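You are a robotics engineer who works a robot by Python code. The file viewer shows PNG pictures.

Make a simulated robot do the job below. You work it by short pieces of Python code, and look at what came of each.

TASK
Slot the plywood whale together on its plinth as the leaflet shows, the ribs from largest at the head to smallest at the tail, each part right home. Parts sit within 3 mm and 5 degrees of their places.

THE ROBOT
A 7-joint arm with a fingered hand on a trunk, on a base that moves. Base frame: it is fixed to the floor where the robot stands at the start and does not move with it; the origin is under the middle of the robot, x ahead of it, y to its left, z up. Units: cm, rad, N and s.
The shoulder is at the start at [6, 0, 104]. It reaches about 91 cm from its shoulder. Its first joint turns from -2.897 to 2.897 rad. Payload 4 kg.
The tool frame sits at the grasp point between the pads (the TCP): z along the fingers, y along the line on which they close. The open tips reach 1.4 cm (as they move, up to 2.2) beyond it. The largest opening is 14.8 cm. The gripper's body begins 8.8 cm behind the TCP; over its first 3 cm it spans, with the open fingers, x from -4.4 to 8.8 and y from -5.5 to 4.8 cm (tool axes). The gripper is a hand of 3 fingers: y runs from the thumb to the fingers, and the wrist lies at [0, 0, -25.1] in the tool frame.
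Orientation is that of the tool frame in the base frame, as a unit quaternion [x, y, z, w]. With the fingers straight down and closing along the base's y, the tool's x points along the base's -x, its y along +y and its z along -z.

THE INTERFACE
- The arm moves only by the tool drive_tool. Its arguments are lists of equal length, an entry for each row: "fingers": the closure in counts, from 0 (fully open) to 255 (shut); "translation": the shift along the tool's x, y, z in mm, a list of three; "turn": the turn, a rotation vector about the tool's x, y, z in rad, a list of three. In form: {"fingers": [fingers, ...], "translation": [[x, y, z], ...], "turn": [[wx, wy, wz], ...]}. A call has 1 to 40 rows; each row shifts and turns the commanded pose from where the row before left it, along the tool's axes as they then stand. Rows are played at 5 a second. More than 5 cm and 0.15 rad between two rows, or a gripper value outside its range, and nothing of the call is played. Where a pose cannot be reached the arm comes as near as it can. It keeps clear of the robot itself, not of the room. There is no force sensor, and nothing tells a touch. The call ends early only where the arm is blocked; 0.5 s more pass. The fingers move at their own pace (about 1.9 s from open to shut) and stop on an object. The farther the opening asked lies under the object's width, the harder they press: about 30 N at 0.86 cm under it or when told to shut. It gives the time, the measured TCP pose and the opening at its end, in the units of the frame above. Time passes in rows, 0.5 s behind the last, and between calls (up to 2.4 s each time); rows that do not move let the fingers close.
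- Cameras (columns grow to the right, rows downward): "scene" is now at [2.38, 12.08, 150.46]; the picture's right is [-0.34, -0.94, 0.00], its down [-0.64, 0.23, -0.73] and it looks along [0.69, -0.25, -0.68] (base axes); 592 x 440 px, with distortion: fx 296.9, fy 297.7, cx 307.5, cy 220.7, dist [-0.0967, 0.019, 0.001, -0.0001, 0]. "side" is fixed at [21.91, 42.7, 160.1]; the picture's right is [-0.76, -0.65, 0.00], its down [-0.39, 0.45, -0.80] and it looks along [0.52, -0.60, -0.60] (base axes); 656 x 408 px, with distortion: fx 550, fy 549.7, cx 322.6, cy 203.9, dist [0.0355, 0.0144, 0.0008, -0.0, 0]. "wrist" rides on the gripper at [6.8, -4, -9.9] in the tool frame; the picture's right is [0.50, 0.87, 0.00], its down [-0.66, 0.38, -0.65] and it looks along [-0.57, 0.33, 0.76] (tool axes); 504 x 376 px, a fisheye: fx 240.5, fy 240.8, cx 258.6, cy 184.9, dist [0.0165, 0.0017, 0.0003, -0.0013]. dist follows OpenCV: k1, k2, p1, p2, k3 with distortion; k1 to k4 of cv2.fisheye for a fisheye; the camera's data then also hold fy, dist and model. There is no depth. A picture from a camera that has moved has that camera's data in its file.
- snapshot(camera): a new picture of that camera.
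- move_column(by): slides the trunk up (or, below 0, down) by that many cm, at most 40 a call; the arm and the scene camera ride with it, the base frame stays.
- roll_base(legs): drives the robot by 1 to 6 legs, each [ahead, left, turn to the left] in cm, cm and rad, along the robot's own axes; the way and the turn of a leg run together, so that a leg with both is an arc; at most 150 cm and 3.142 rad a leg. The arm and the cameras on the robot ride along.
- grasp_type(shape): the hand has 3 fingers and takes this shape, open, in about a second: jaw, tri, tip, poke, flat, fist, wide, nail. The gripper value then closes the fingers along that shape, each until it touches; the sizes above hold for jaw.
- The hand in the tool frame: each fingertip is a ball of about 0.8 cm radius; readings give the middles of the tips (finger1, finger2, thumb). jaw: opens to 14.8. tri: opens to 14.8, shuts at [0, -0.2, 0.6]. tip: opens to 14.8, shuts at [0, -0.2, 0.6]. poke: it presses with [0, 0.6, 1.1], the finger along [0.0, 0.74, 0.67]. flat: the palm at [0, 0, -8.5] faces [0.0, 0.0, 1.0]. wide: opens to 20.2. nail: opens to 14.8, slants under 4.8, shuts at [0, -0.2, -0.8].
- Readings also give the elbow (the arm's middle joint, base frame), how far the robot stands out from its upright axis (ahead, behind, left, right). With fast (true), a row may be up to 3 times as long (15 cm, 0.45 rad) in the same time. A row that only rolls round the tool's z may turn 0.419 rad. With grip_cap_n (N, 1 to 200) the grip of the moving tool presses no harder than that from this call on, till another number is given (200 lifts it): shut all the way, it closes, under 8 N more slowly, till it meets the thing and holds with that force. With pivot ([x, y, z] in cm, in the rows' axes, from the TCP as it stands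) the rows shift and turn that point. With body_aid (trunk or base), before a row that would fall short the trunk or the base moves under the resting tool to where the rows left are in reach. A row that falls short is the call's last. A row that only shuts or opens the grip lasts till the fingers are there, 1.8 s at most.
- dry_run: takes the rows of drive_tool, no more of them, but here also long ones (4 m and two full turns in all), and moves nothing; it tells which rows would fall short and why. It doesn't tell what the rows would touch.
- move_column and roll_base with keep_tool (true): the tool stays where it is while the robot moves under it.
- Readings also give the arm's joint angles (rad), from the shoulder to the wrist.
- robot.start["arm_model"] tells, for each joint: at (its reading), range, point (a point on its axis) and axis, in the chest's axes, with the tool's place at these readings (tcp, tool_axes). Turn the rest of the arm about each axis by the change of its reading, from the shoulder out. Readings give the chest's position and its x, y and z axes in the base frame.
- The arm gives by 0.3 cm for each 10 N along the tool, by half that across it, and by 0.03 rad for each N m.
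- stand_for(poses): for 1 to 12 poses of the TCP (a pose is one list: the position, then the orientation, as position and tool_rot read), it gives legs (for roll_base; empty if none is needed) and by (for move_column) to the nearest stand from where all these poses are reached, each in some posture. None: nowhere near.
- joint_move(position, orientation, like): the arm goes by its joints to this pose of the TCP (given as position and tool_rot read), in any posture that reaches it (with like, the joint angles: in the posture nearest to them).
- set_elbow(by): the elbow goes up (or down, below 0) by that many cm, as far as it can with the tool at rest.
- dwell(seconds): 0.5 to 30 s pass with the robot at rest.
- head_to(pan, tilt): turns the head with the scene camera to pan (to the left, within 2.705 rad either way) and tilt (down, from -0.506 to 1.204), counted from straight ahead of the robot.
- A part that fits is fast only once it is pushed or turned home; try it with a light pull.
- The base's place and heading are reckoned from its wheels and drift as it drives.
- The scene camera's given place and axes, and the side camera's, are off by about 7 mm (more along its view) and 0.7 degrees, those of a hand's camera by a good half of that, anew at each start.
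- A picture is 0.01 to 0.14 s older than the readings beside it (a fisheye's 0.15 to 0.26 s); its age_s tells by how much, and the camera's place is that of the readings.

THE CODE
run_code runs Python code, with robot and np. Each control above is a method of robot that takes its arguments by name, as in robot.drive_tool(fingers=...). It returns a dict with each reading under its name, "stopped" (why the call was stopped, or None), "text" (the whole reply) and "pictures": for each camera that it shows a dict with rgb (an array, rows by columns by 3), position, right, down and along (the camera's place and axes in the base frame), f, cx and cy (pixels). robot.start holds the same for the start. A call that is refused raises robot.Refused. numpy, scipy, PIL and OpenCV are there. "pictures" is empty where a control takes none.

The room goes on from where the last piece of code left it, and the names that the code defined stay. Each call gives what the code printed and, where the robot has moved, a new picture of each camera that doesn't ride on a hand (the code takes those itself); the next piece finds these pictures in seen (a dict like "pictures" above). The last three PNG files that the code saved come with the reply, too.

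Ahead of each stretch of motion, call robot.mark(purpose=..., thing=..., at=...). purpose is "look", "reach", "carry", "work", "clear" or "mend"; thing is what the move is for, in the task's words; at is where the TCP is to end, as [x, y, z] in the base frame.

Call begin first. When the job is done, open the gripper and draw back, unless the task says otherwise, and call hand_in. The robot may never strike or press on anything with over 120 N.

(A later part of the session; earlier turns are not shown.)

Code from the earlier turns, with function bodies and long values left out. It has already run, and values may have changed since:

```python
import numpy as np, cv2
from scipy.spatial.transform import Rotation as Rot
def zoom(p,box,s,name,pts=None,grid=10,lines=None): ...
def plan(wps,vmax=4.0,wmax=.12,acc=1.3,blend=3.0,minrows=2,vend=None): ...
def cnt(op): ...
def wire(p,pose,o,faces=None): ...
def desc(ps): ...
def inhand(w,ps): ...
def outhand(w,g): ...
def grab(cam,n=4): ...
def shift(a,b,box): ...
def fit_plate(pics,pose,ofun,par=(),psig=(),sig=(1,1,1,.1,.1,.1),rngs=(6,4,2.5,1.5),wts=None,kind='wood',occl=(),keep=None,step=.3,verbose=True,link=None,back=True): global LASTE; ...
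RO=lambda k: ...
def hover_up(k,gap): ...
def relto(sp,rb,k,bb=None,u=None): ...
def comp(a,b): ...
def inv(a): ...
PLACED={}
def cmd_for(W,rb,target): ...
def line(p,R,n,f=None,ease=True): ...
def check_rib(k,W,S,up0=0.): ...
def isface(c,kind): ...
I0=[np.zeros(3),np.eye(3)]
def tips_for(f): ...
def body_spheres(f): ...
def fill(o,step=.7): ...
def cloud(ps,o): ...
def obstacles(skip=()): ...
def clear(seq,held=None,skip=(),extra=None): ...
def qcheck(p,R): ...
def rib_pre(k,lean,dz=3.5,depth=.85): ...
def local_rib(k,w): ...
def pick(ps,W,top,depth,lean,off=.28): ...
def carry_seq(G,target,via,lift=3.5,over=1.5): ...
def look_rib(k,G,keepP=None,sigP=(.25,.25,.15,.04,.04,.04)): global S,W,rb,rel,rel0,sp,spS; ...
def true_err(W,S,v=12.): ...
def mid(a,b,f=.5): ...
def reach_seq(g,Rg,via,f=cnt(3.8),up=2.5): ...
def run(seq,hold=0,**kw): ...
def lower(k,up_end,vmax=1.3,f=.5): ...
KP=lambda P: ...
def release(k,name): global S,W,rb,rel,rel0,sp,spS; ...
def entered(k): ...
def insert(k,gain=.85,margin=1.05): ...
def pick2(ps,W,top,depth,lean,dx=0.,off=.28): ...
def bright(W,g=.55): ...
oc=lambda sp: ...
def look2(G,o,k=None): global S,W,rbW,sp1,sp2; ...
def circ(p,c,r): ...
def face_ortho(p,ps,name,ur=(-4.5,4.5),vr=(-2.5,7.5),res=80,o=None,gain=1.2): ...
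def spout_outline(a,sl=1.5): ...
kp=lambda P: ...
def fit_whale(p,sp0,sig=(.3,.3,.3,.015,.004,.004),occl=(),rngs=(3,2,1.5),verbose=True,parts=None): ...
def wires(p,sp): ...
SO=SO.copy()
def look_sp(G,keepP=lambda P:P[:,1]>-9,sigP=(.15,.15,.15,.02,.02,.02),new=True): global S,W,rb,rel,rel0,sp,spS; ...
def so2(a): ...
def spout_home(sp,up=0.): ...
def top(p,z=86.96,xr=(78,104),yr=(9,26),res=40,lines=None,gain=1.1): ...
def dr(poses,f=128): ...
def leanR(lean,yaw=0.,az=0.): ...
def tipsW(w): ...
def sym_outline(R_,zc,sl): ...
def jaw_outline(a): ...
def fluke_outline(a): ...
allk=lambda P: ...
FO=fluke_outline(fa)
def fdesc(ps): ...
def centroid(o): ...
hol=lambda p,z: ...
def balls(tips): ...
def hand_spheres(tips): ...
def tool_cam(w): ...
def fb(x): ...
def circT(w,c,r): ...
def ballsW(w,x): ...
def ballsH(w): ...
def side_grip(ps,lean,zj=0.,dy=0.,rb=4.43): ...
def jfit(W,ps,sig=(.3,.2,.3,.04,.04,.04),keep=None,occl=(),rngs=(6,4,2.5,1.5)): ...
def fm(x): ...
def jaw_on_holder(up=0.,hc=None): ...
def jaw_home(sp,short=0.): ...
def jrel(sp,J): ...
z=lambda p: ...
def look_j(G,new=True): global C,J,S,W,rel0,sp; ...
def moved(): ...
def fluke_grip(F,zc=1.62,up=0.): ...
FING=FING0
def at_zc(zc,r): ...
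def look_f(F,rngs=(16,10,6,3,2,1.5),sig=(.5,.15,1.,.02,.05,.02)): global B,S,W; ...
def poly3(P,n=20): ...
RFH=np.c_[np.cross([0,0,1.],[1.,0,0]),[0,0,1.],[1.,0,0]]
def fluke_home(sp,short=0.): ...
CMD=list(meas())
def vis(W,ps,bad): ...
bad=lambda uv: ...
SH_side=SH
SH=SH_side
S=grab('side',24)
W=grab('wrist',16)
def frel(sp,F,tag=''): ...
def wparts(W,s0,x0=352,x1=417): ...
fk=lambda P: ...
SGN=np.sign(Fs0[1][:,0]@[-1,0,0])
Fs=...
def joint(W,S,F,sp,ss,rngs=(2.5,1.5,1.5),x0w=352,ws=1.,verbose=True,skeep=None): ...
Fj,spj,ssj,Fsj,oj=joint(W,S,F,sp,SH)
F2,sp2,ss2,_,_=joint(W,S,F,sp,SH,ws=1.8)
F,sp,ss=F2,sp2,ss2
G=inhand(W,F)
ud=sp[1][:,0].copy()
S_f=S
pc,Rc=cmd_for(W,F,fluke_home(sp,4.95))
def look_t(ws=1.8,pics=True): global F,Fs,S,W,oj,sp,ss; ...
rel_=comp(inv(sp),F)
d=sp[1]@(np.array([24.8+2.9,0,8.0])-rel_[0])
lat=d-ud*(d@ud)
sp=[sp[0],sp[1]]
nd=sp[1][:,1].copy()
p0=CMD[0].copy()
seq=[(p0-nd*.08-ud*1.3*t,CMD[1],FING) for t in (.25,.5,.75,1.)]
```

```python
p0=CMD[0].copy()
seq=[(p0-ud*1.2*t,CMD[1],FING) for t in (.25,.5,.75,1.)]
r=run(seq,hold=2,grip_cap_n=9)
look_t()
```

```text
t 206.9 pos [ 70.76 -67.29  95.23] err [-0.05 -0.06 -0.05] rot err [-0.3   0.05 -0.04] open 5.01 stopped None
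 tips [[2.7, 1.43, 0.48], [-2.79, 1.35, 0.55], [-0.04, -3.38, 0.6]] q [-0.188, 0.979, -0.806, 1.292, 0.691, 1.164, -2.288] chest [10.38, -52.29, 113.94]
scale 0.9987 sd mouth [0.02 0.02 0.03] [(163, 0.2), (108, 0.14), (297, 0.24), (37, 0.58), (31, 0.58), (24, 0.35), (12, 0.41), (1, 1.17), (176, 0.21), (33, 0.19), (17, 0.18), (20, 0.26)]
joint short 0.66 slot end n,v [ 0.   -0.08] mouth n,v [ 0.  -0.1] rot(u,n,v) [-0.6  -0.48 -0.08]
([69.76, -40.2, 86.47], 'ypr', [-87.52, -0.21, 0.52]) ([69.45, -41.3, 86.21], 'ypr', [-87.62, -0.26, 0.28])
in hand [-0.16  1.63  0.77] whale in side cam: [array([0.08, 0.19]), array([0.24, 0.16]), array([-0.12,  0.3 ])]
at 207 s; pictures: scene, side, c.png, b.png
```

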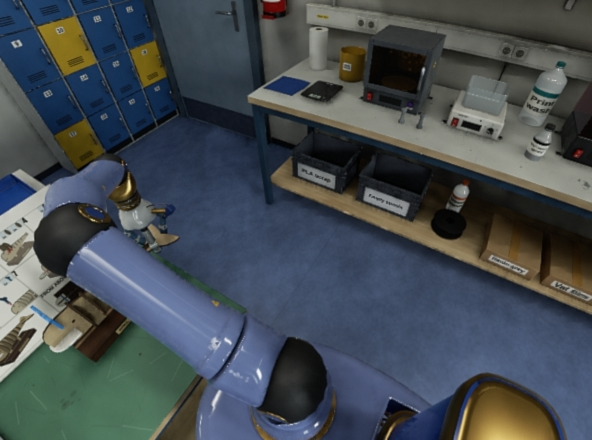

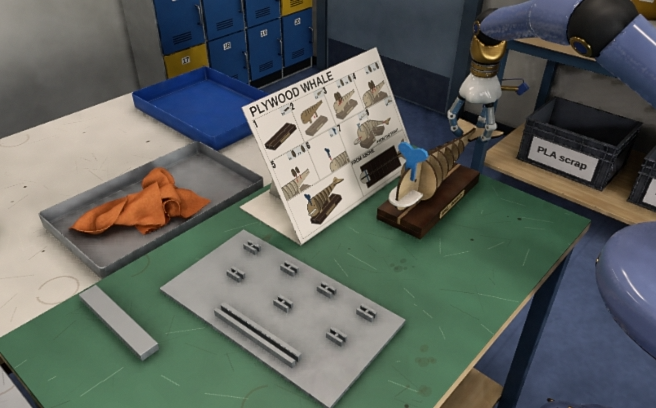

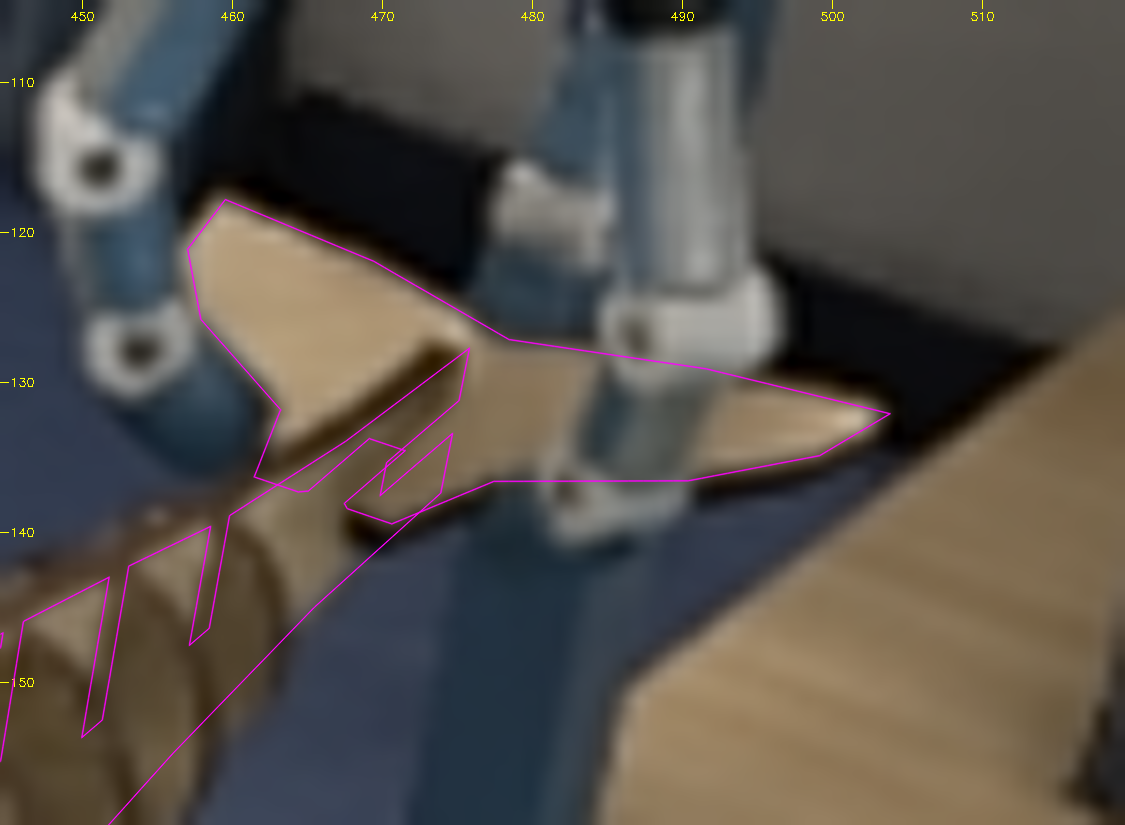

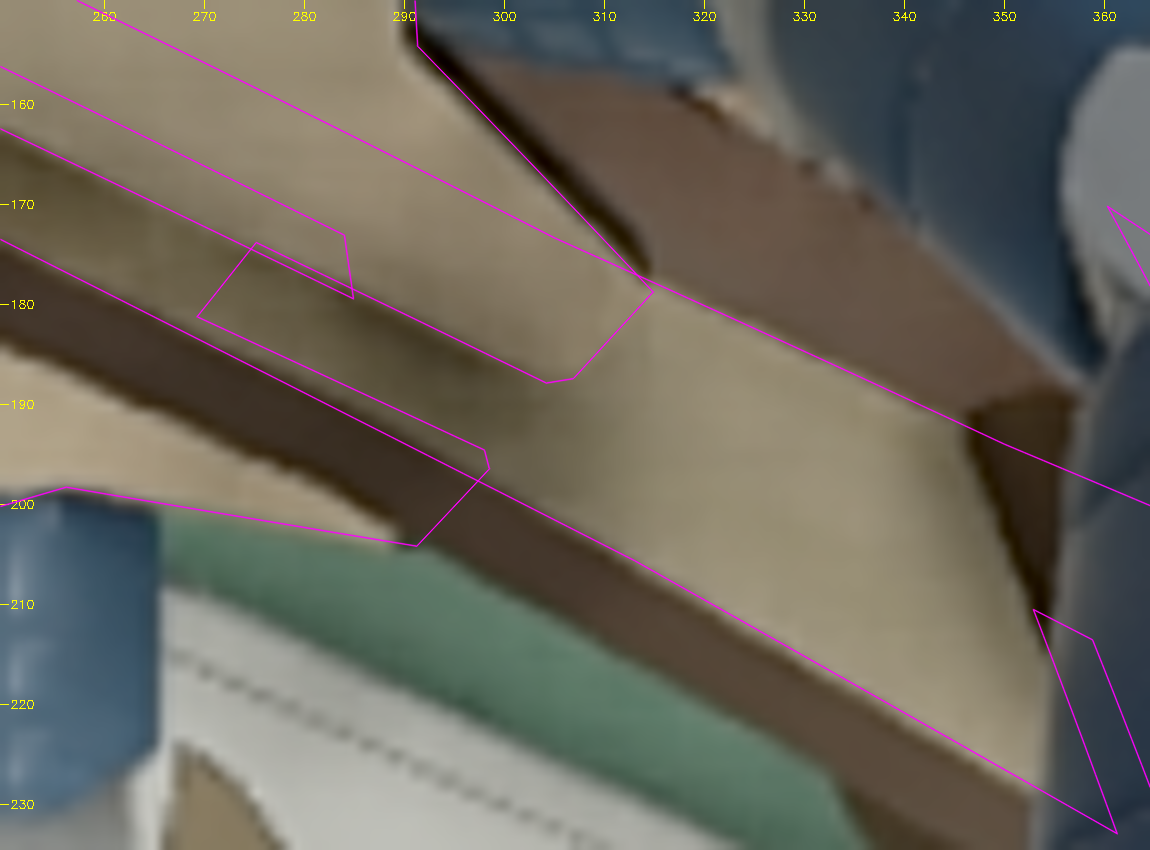

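```python
p0=CMD[0].copy(); W_a=W; S_a=S
seq=[(p0+nd*.06*min(1,2*t)-ud*.68*t,CMD[1],FING) for t in (.35,.7,1.)]
r=run(seq,hold=2,grip_cap_n=9)
look_t(pics=False)
print('since last',[shift(S_a,S,b)[0] for b in ((392,136,432,170),(428,145,458,190),(400,205,470,240))])
zoom(bright(S,.8),(445,105,520,160),15,'c.png',lines=wire(S,ss,SO)+wire(S,Fs,oj))
zoom(bright(W,.6),(190,130,365,245),7,'b.png',lines=wire(W,sp,SO)+wire(W,F,oj)+wire(W,comp(sp,PLACED[6][0]),PLACED[6][1]))
```

```text
t 208.1 pos [ 70.82 -66.71  95.1 ] err [-0.02 -0.16 -0.18] rot err [-0.3   0.05  0.07] open 5.01 stopped None
 tips [[2.7, 1.43, 0.48], [-2.79, 1.35, 0.55], [-0.04, -3.38, 0.6]] q [-0.201, 0.976, -0.805, 1.3, 0.691, 1.159, -2.279] chest [10.38, -52.28, 113.94]
scale 0.9983 sd mouth [0.02 0.03 0.03] [(143, 0.23), (98, 0.12), (307, 0.24), (38, 0.86), (28, 0.46), (24, 0.29), (1, 0.32), (6, 0.54), (172, 0.28), (32, 0.12), (19, 0.16), (20, 0.18)]
joint short -0.04 slot end n,v [ 0.02 -0.12] mouth n,v [ 0.02 -0.13] rot(u,n,v) [-0.44 -0.37  0.04]
([69.84, -40.31, 86.37], 'ypr', [-87.68, -0.11, 0.44]) ([69.45, -41.13, 86.29], 'ypr', [-87.62, -0.26, 0.28])
in hand [-0.17  1.62  0.76] whale in side cam: [array([-0.1 ,  0.09]), array([-0.05,  0.08]), array([-0.05,  0.  ])]
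since last [array([-0.17, -0.15]), array([-0.31, -0.07]), array([ 0.08, -0.26])]
at 208 s; pictures: scene, side, c.png, b.png
```

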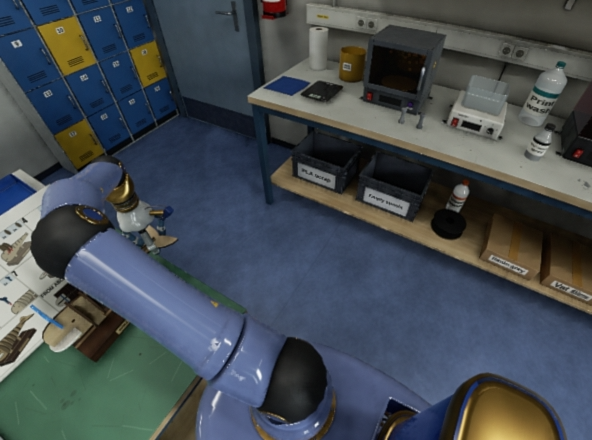

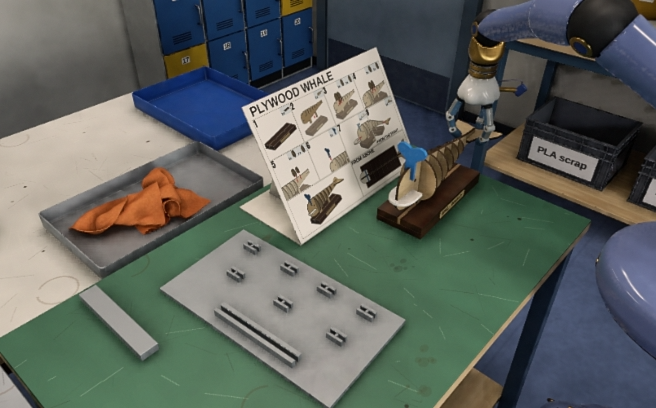

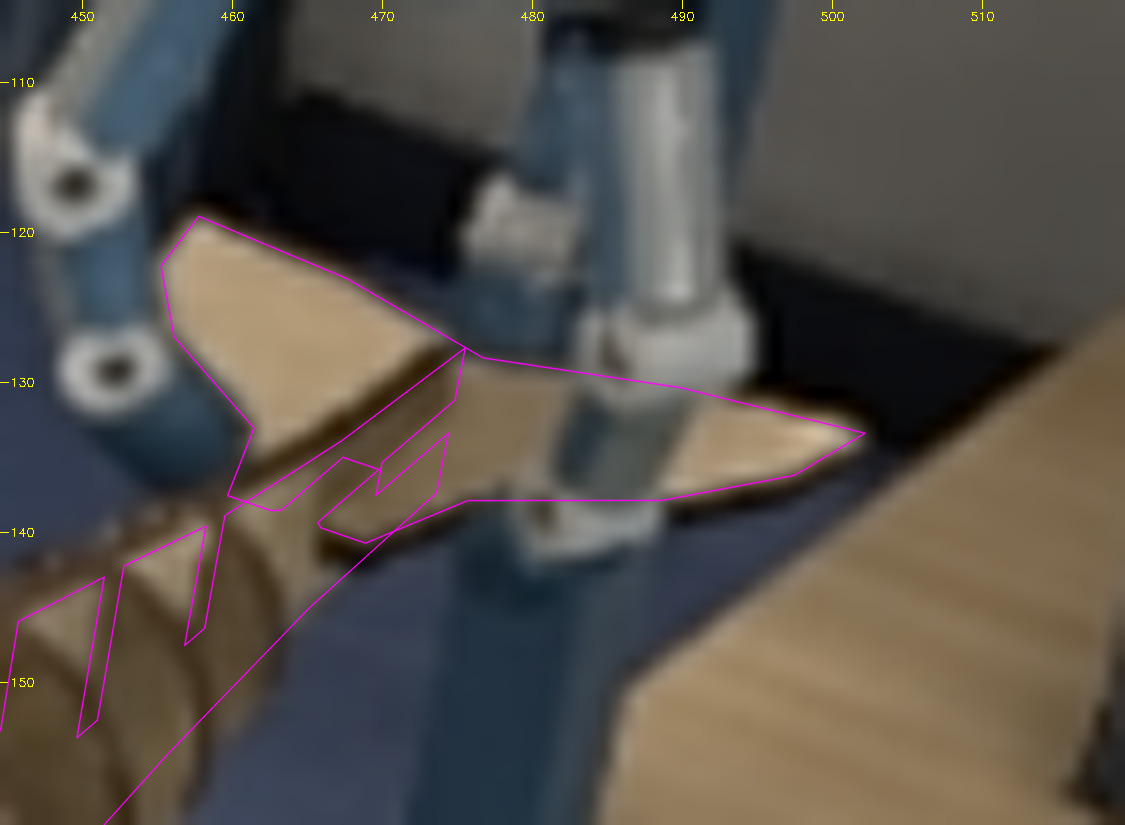

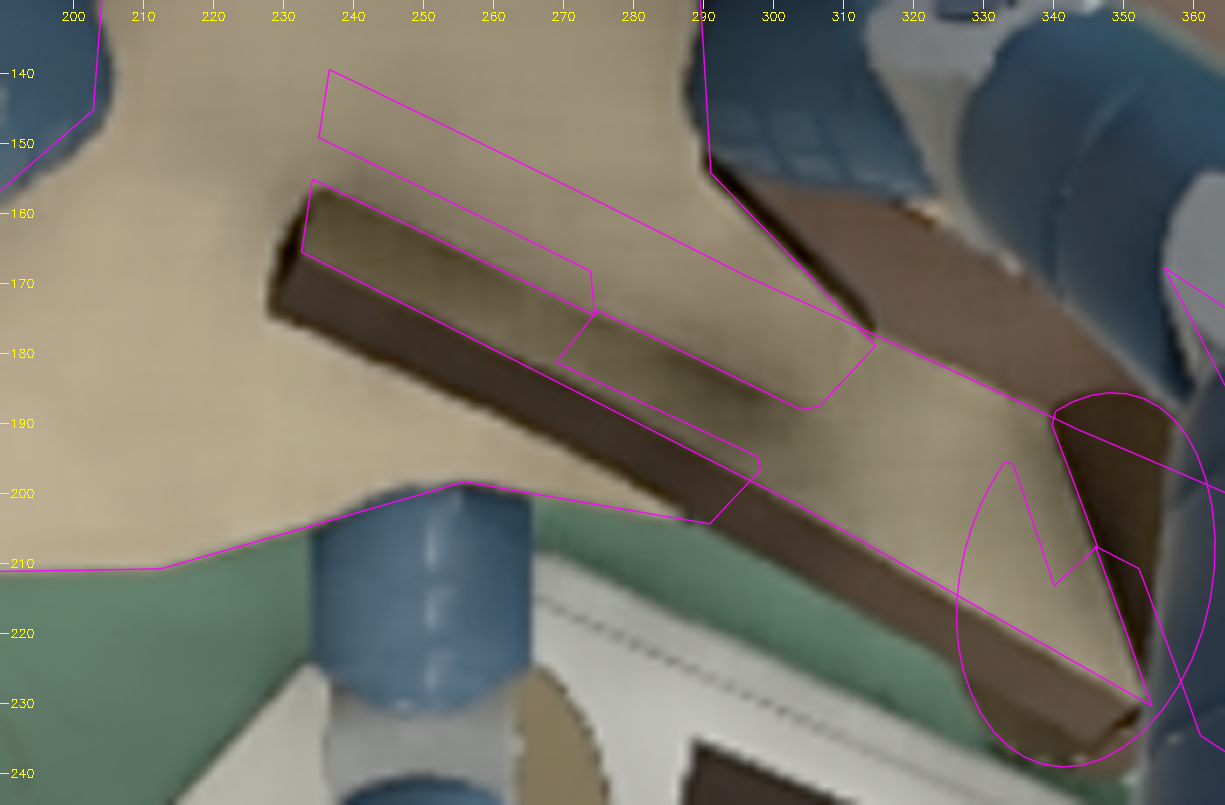

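```python
p0=CMD[0].copy(); W_a=W; S_a=S
r=run(line(p0-ud*.16,CMD[1],2),hold=2,grip_cap_n=9)
look_t(pics=False)
print('side since last',[shift(S_a,S,b)[0] for b in ((392,136,432,170),(428,145,458,190),(400,205,470,240))])
print('wrist: tail end',shift(W_a,W,(220,148,250,182)),'rib6',shift(W_a,W,(333,180,353,212)),'fluke tip',shift(W_a,W,(145,185,185,218)),'prong',shift(W_a,W,(205,20,260,60)))
zoom(bright(W,.6),(190,130,365,245),7,'b.png',lines=wire(W,sp,SO)+wire(W,F,oj))
```

```text
t 209.0 pos [ 70.93 -66.6   95.14] err [ 0.09 -0.21 -0.14] rot err [-0.3   0.05 -0.04] open 5.01 stopped None
 tips [[2.7, 1.43, 0.48], [-2.66, 1.39, 0.45], [-0.04, -3.38, 0.6]] q [-0.204, 0.976, -0.803, 1.3, 0.689, 1.159, -2.276] chest [10.38, -52.3, 113.94]
scale 1.0009 sd mouth [0.02 0.03 0.03] [(142, 0.27), (96, 0.13), (294, 0.22), (37, 0.79), (29, 0.46), (24, 0.41), (1, 0.41), (6, 0.62), (167, 0.23), (33, 0.2), (20, 0.14), (20, 0.18)]
joint short -0.07 slot end n,v [ 0.02 -0.1 ] mouth n,v [ 0.02 -0.11] rot(u,n,v) [-0.68 -0.24 -0.11]
([69.95, -40.19, 86.43], 'ypr', [-87.64, -0.26, 0.38]) ([69.45, -41.0, 86.36], 'ypr', [-87.62, -0.26, 0.28])
in hand [-0.18  1.61  0.75] whale in side cam: [array([-0.17,  0.13]), array([-0.23,  0.14]), array([-0.12,  0.15])]
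side since last [array([-0.1 ,  0.07]), array([-0.21,  0.09]), array([-0.06,  0.13])]
wrist: tail end (array([-0.75, -0.13]), 0.995) rib6 (array([-0.3 , -0.37]), 0.997) fluke tip (array([-0.22, -0.16]), 0.997) prong (array([-0.51, -0.29]), 0.997)
at 209 s; pictures: scene, side, b.png
```

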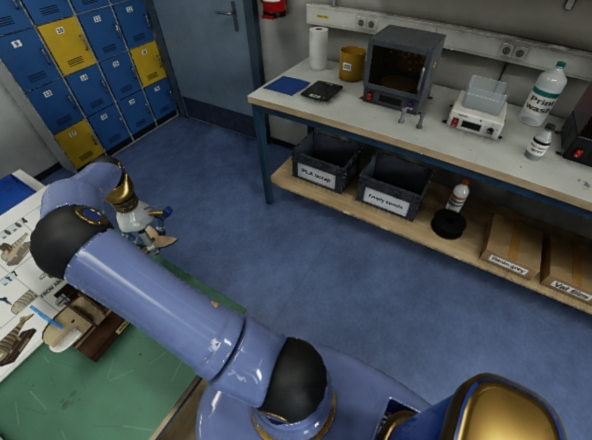

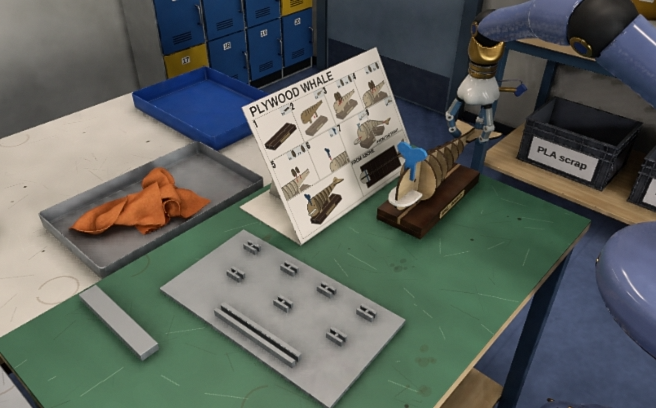

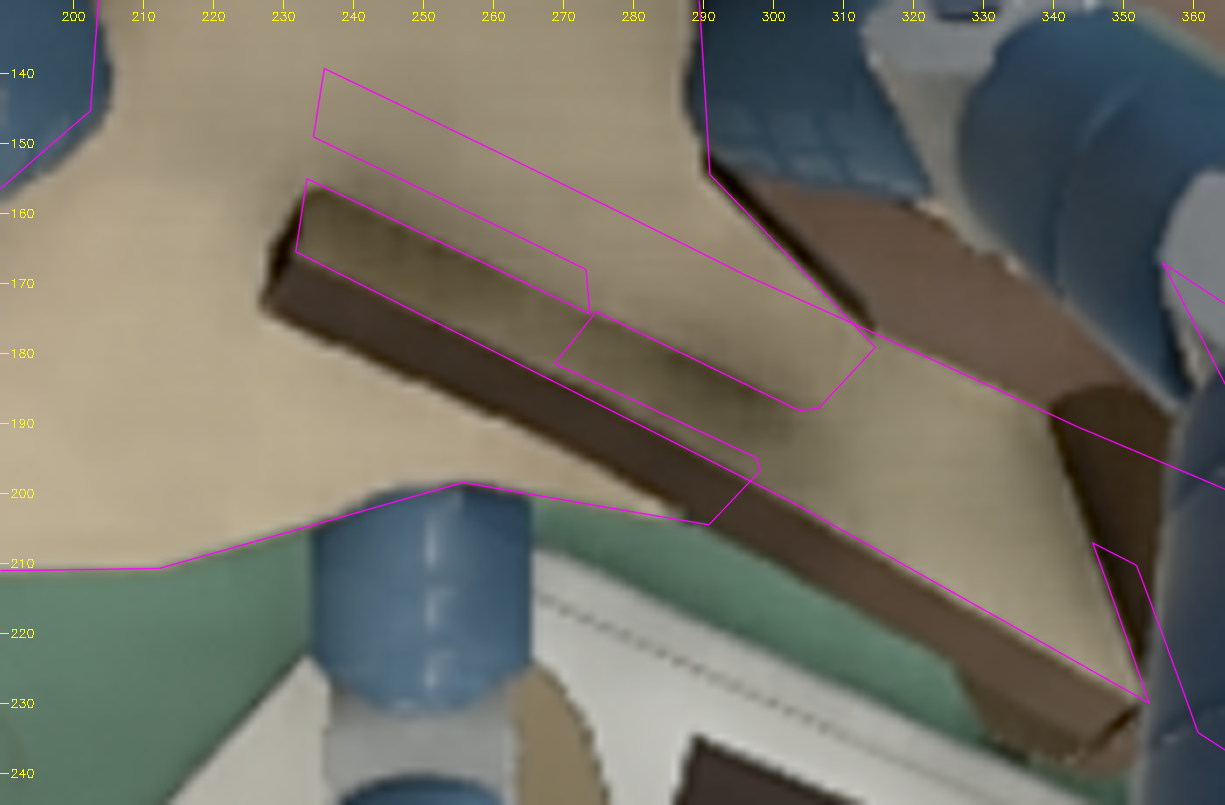

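```python
robot.mark(purpose='clear',thing='fluke',at=CMD[0].tolist())
Fw=F
r=run([(CMD[0],CMD[1],cnt(8.6))],hold=0,grip_cap_n=9)
S,W=grab('side',24),grab('wrist',16)
F,sp,ss,Fs,oj=joint(W,S,Fw,sp,ss,rngs=(5,3,1.5,1.5),ws=1.5,x0w=372,skeep=lambda P:~((P[:,0]*SGN>2.0)&(P[:,0]*SGN<5.5)))
print('whale in side cam:',[shift(S_f,S,b)[0] for b in ((392,136,432,170),(428,145,458,190),(400,205,470,240))])
zoom(bright(W,.7),(120,10,440,290),3.8,'b.png',lines=wire(W,sp,SO)+wire(W,F,oj))
zoom(bright(S,.8),(440,100,520,160),14,'c.png')
```

```text
t 210.5 pos [ 70.84 -66.54  95.13] err [ 0.   -0.15 -0.15] rot err [-0.3   0.05 -0.04] open 8.55 stopped None
 tips [[4.45, 2.44, 0.6], [-4.34, 2.56, 0.57], [-0.01, -5.1, 0.54]] q [-0.204, 0.976, -0.803, 1.3, 0.689, 1.159, -2.276] chest [10.38, -52.28, 113.94]
scale 1.0004 sd mouth [0.02 0.02 0.03] [(273, 0.29), (131, 0.1), (323, 0.25), (34, 0.5), (22, 0.39), (18, 0.21), (6, 0.68), (184, 0.29), (33, 0.19), (20, 0.16), (20, 0.28)]
joint short -0.08 slot end n,v [ 0.06 -0.14] mouth n,v [ 0.07 -0.11] rot(u,n,v) [ 0.35  0.98 -0.3 ]
([69.94, -40.31, 86.4], 'ypr', [-87.73, -0.18, 0.26]) ([69.45, -40.98, 86.34], 'ypr', [-87.62, -0.26, 0.28])
whale in side cam: [array([-0.13,  0.08]), array([-0.25,  0.15]), array([-0.01, -0.03])]
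at 211 s; pictures: scene, side, b.png, c.png
```

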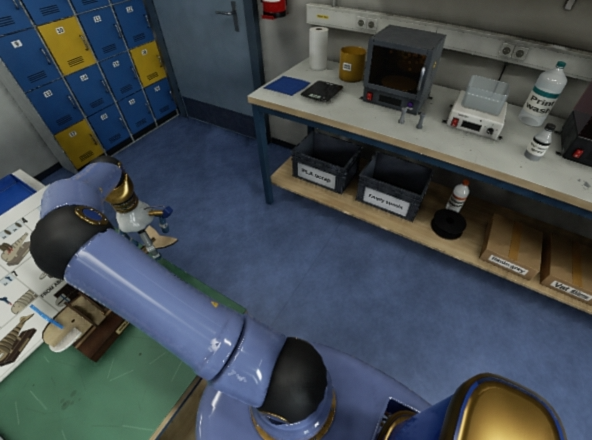

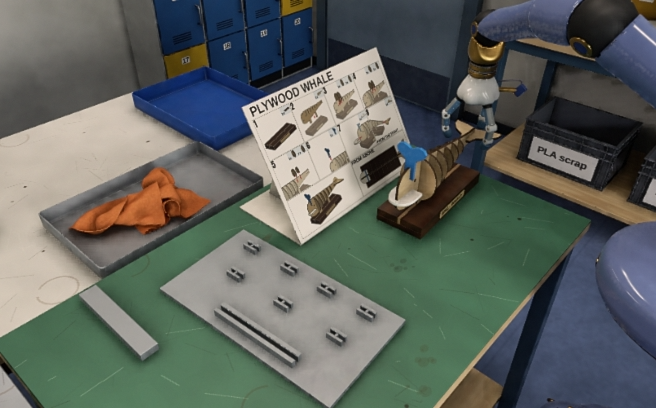

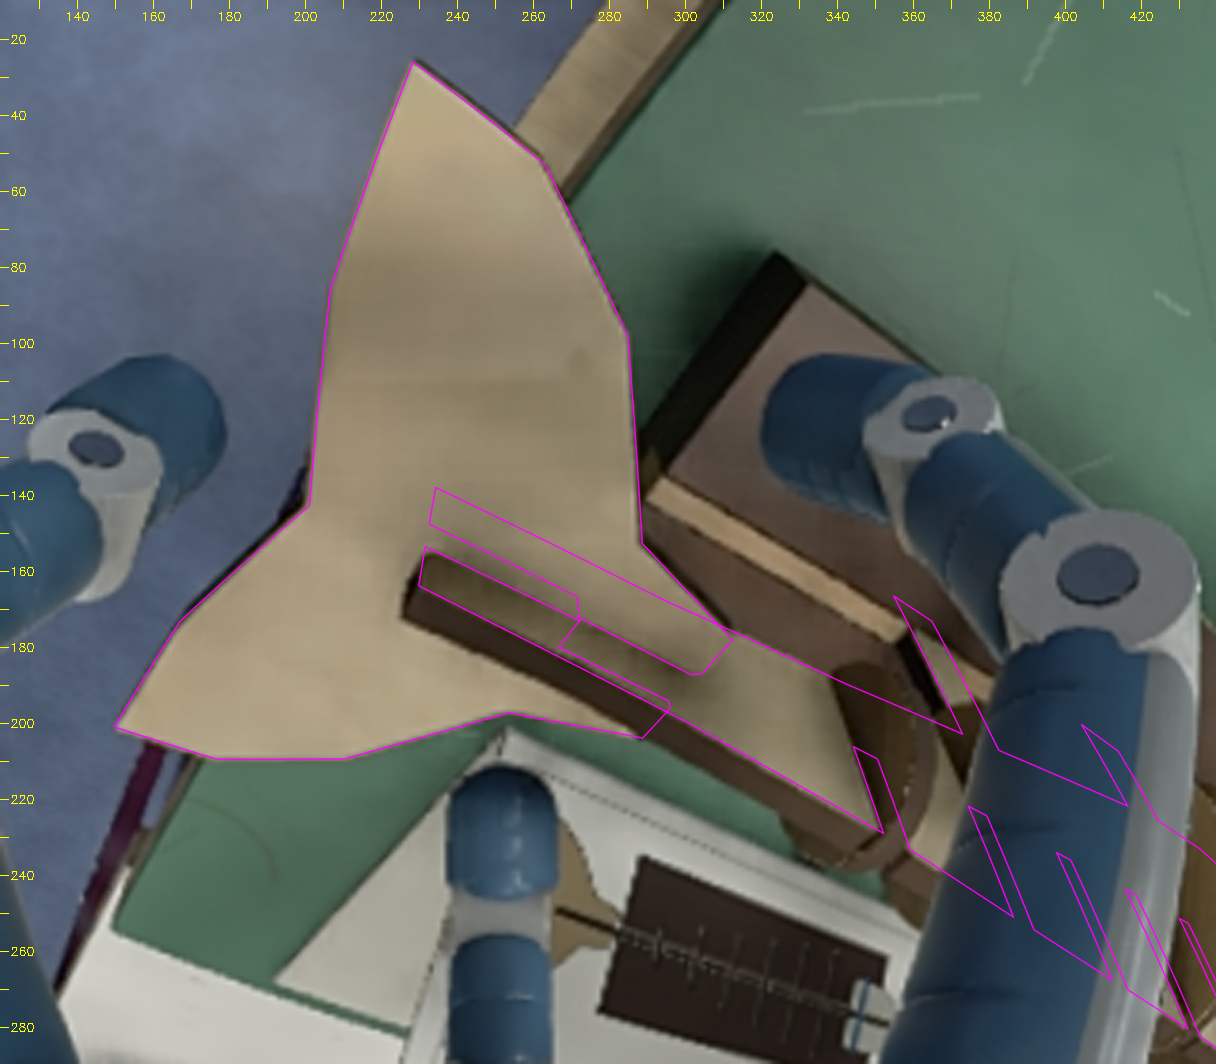

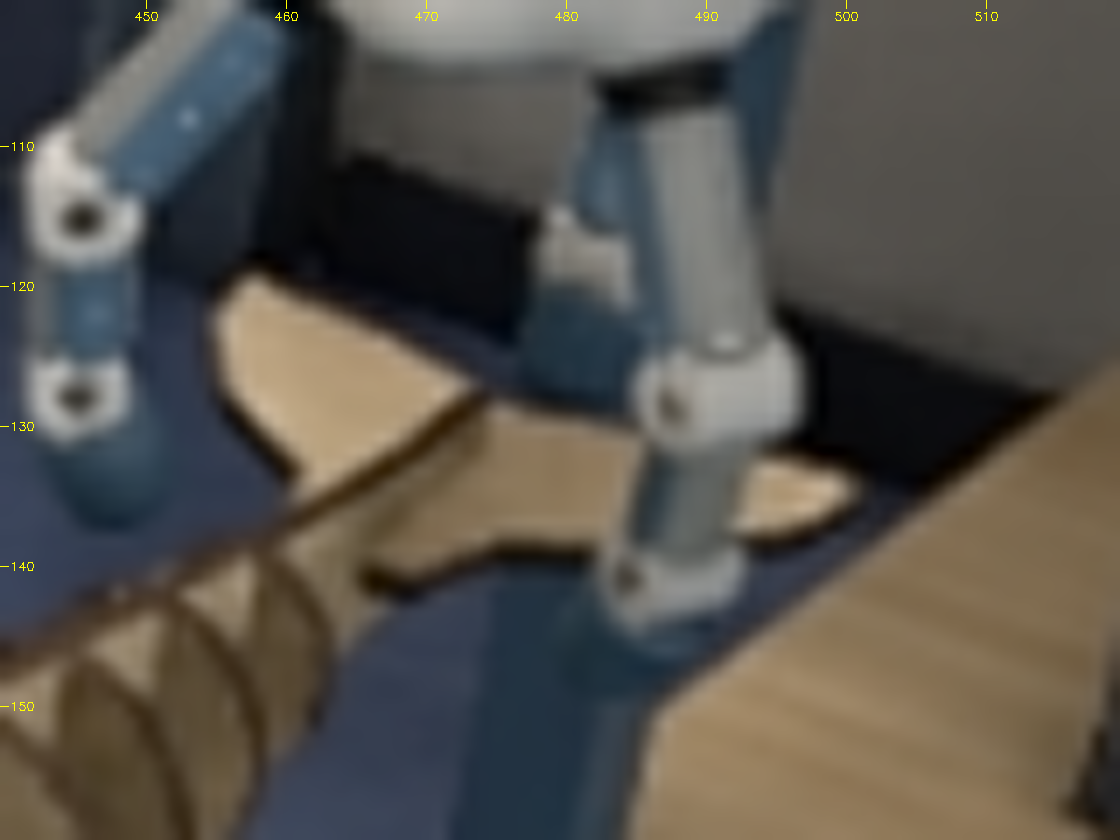

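```python
PLACED['fluke']=([np.array([24.8,0,8.]),RFH],FO)
p0,R0=CMD; pe=np.array([54.,-62.,108.])
seq=plan([(p0+[0,-.2,7],R0,cnt(9.5),3.5),(pe,R0,0)],vmax=3.5,acc=.8)
SH=sp; clear(seq); SH=SH_side
robot.mark(purpose='clear',thing='whale',at=pe.tolist())
r=run(seq,hold=2,grip_cap_n=200)
S,C,W=grab('side',32),grab('scene',24),grab('wrist',24)
zoom(bright(W,.8),(0,0,504,376),2.4,'a.png')
zoom(bright(S,.85),(370,105,515,245),8,'b.png')
zoom(bright(C,.75),(10,200,200,380),6,'c.png')
```

```text
clearance (cm,row): {'spine': (2.9, 0), 'placed6': (4.1, 0), 'placedfluke': (1.1, 0)} lowest z 93.5
t 213.5 pos [ 53.88 -62.1  107.77] err [-0.12 -0.1  -0.23] rot err [-0.3   0.05 -0.04] open 14.76 stopped None
 tips [[7.14, 4.11, 0.63], [-7.13, 4.2, 0.6], [-0.05, -8.11, 0.61]] q [-0.716, 0.354, -1.14, 1.929, 0.346, 1.093, -2.194] chest [10.33, -52.13, 113.84]
at 214 s; pictures: scene, side, a.png, b.png, c.png
```

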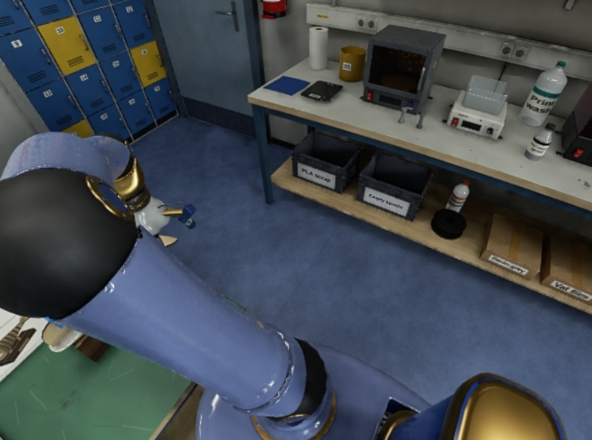

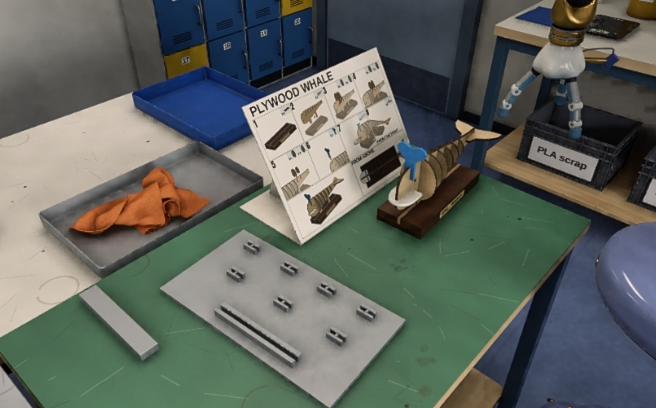

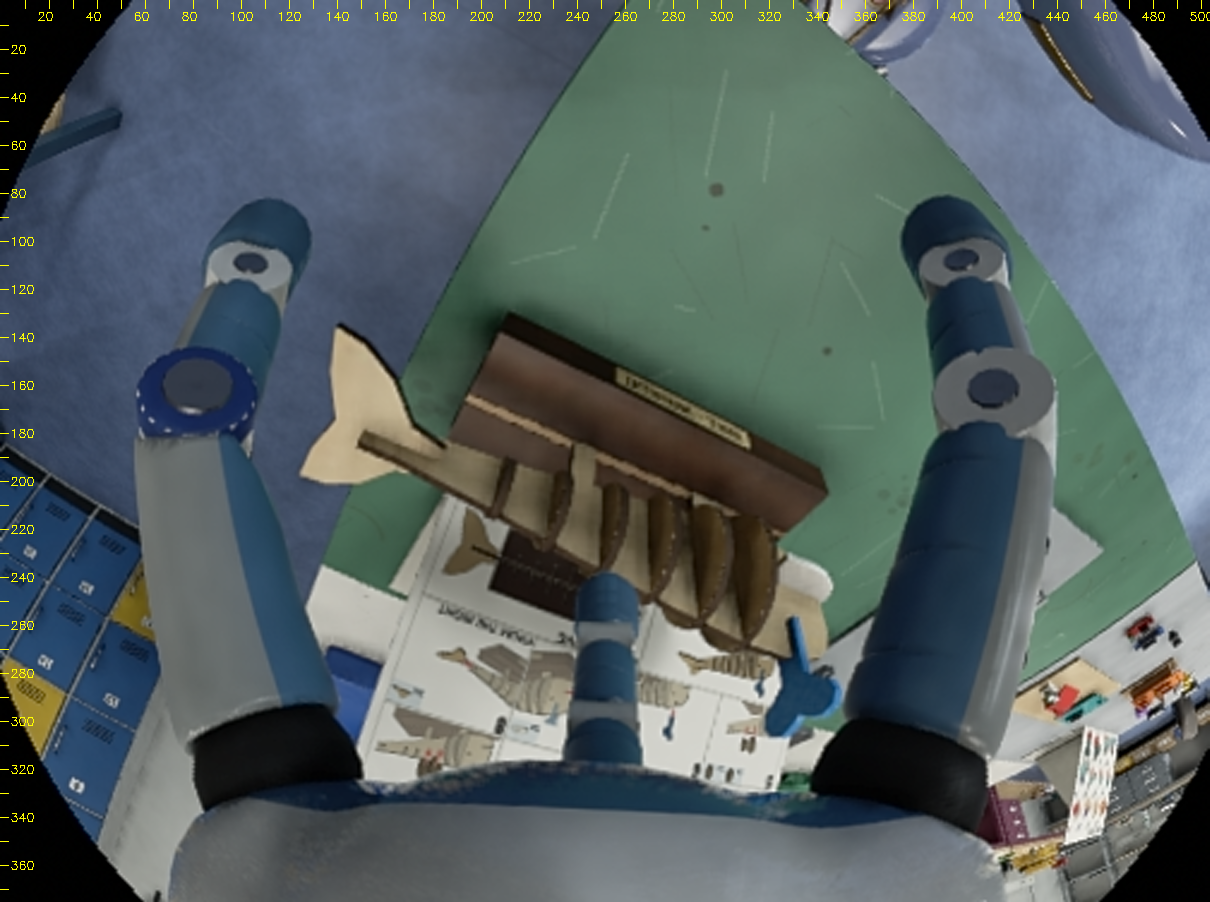

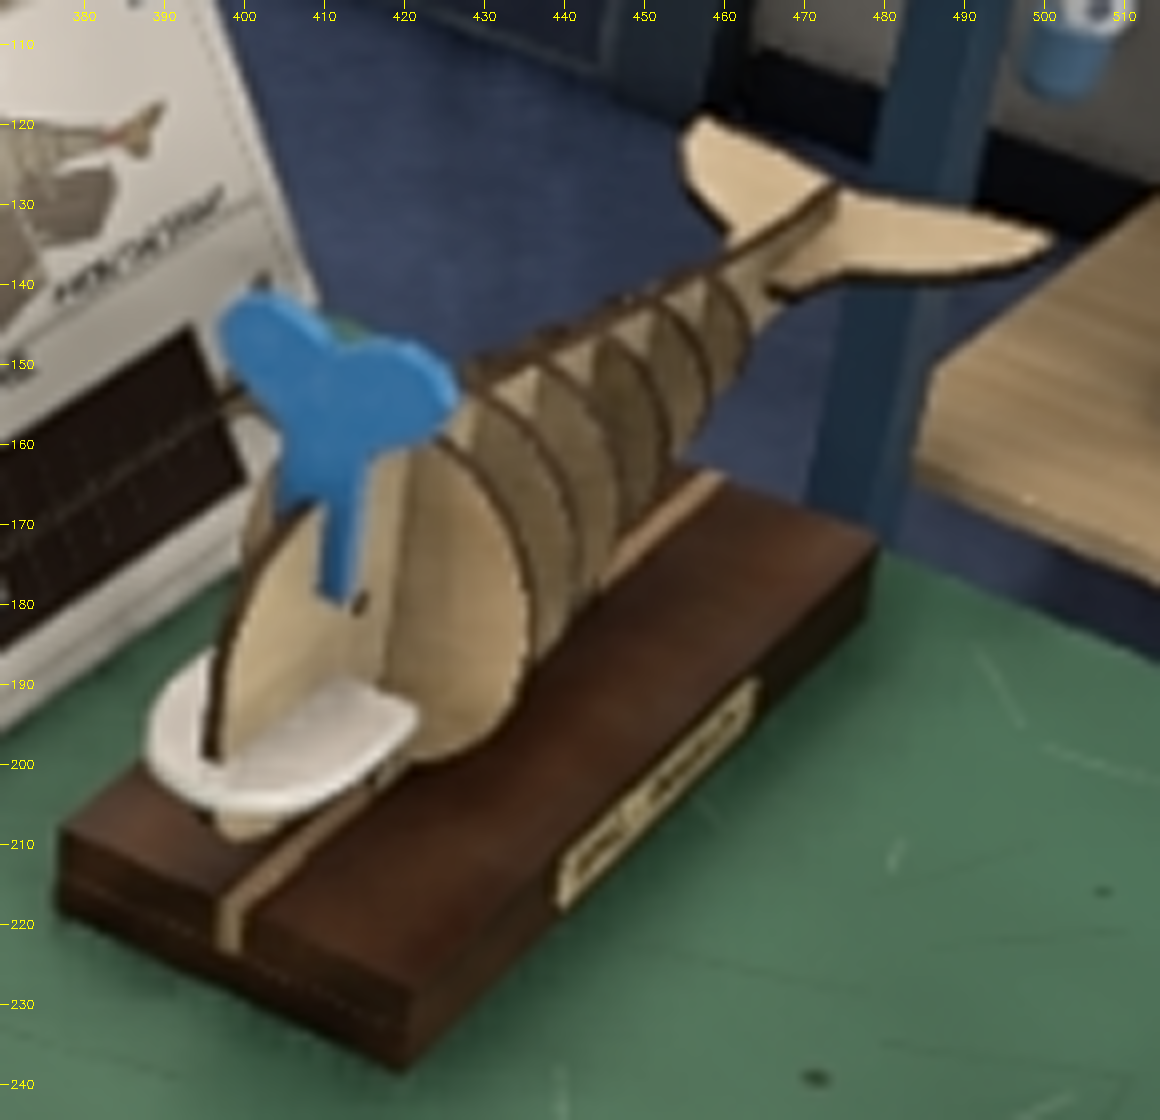

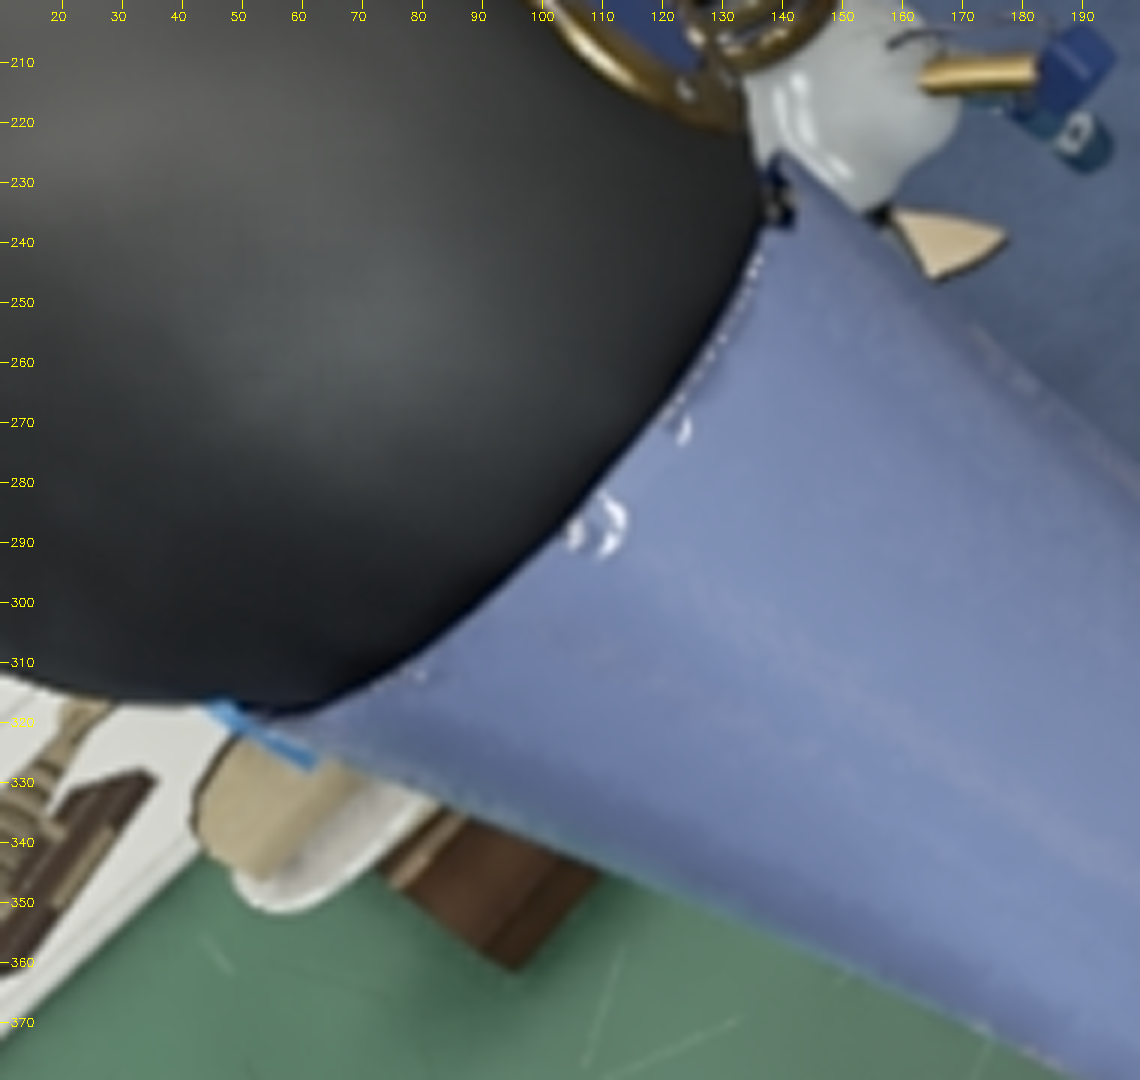

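```python
allp=[(I0,SO)]+list(PLACED.values())
spf=fit_whale(W,sp,sig=(.4,.4,.3,.015,.01,.01),rngs=(5,3,2,1.5))
ssf=fit_whale(S,SH,sig=(.3,.05,.3,.002,.006,.006),rngs=(2,1.5,1.2)); print('ref',desc(SH))
for k,(r_,o_) in PLACED.items():
    kd={'spout':'blue','jaw':'white'}.get(k,'wood'); out=[]
    for p,b in ((W,spf),(S,ssf)):
        try:
            oc=[(comp(b,a),c) for a,c in allp if c is not o_]
            ps,_=fit_plate([p],comp(b,r_),lambda a:o_,sig=(.03,.03,.5,.03,.03,.03),rngs=(2.5,2,1.5),step=.15,kind=kd,occl=oc,verbose=False,keep=lambda P:np.abs(P[:,0])>.6)
            e=comp(inv(comp(b,r_)),ps); out.append((p['name'],'along slot',round(float(e[0][2]),2),'deg',round(float(np.degrees(np.linalg.norm(Rot.from_matrix(e[1]).as_rotvec()))),1),'n',len(LASTE[0][0])))
        except Exception as ex: out.append((p['name'],repr(ex)[:40]))
    print(k,out)
ln=wire(W,spf,SO)
for k,(r_,o_) in PLACED.items(): ln+=wire(W,comp(spf,r_),o_)
zoom(bright(W,.7),(115,120,365,315),5,'a.png',lines=ln)
zoom(bright(W,.7),(115,120,365,315),5,'b.png')
A=robot.start['pictures']['side']['rgb'].astype(float); Bm=S['rgbf']; Bm=Bm*A.mean((0,1))/Bm.mean((0,1))
from PIL import Image
Image.fromarray(np.clip(np.r_[A,np.abs(A-Bm)*3],0,255).astype(np.uint8)).resize((984,1224)).save('c.png')
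```

```text
([69.7, -40.48, 86.29], 'ypr', [-87.52, -0.13, 0.17]) sd [0.04 0.05 0.03] [0.26 0.14 0.14] [(365, 0.21), (76, 0.42), (48, 0.27), (38, 0.25), (45, 0.19), (32, 0.09), (22, 0.17)]
([69.42, -40.93, 86.42], 'ypr', [-87.63, 0.01, 0.25]) sd [0.1  0.04 0.07] [0.11 0.13 0.08] [(285, 0.21), (83, 0.19), (50, 0.09), (33, 0.11), (34, 0.17), (32, 0.12), (20, 0.31)]
ref ([69.45, -41.01, 86.37], 'ypr', [-87.62, -0.26, 0.28])
1 [('wrist', 'along slot', -0.11, 'deg', 1.0, 'n', 126), ('side', 'along slot', -0.07, 'deg', 1.2, 'n', 137)]
2 [('wrist', 'along slot', -0.01, 'deg', 1.7, 'n', 82), ('side', 'along slot', 0.02, 'deg', 0.5, 'n', 79)]
3 [('wrist', 'along slot', -0.09, 'deg', 0.9, 'n', 66), ('side', 'along slot', -0.06, 'deg', 0.7, 'n', 58)]
4 [('wrist', 'along slot', 0.06, 'deg', 0.6, 'n', 64), ('side', 'along slot', -0.05, 'deg', 0.2, 'n', 53)]
5 [('wrist', 'along slot', 0.02, 'deg', 0.3, 'n', 50), ('side', 'along slot', 0.03, 'deg', 0.7, 'n', 50)]
6 [('wrist', 'along slot', -0.05, 'deg', 0.3, 'n', 48), ('side', 'along slot', -0.13, 'deg', 0.4, 'n', 38)]
spout [('wrist', 'along slot', -0.01, 'deg', 0.6, 'n', 134), ('side', 'along slot', 0.03, 'deg', 1.3, 'n', 172)]
jaw [('wrist', 'along slot', 0.02, 'deg', 1.0, 'n', 82), ('side', 'along slot', -0.02, 'deg', 1.1, 'n', 143)]
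fluke [('wrist', 'along slot', -0.16, 'deg', 1.5, 'n', 238), ('side', 'along slot', -0.26, 'deg', 0.6, 'n', 267)]
at 214 s; pictures: a.png, b.png, c.png
```

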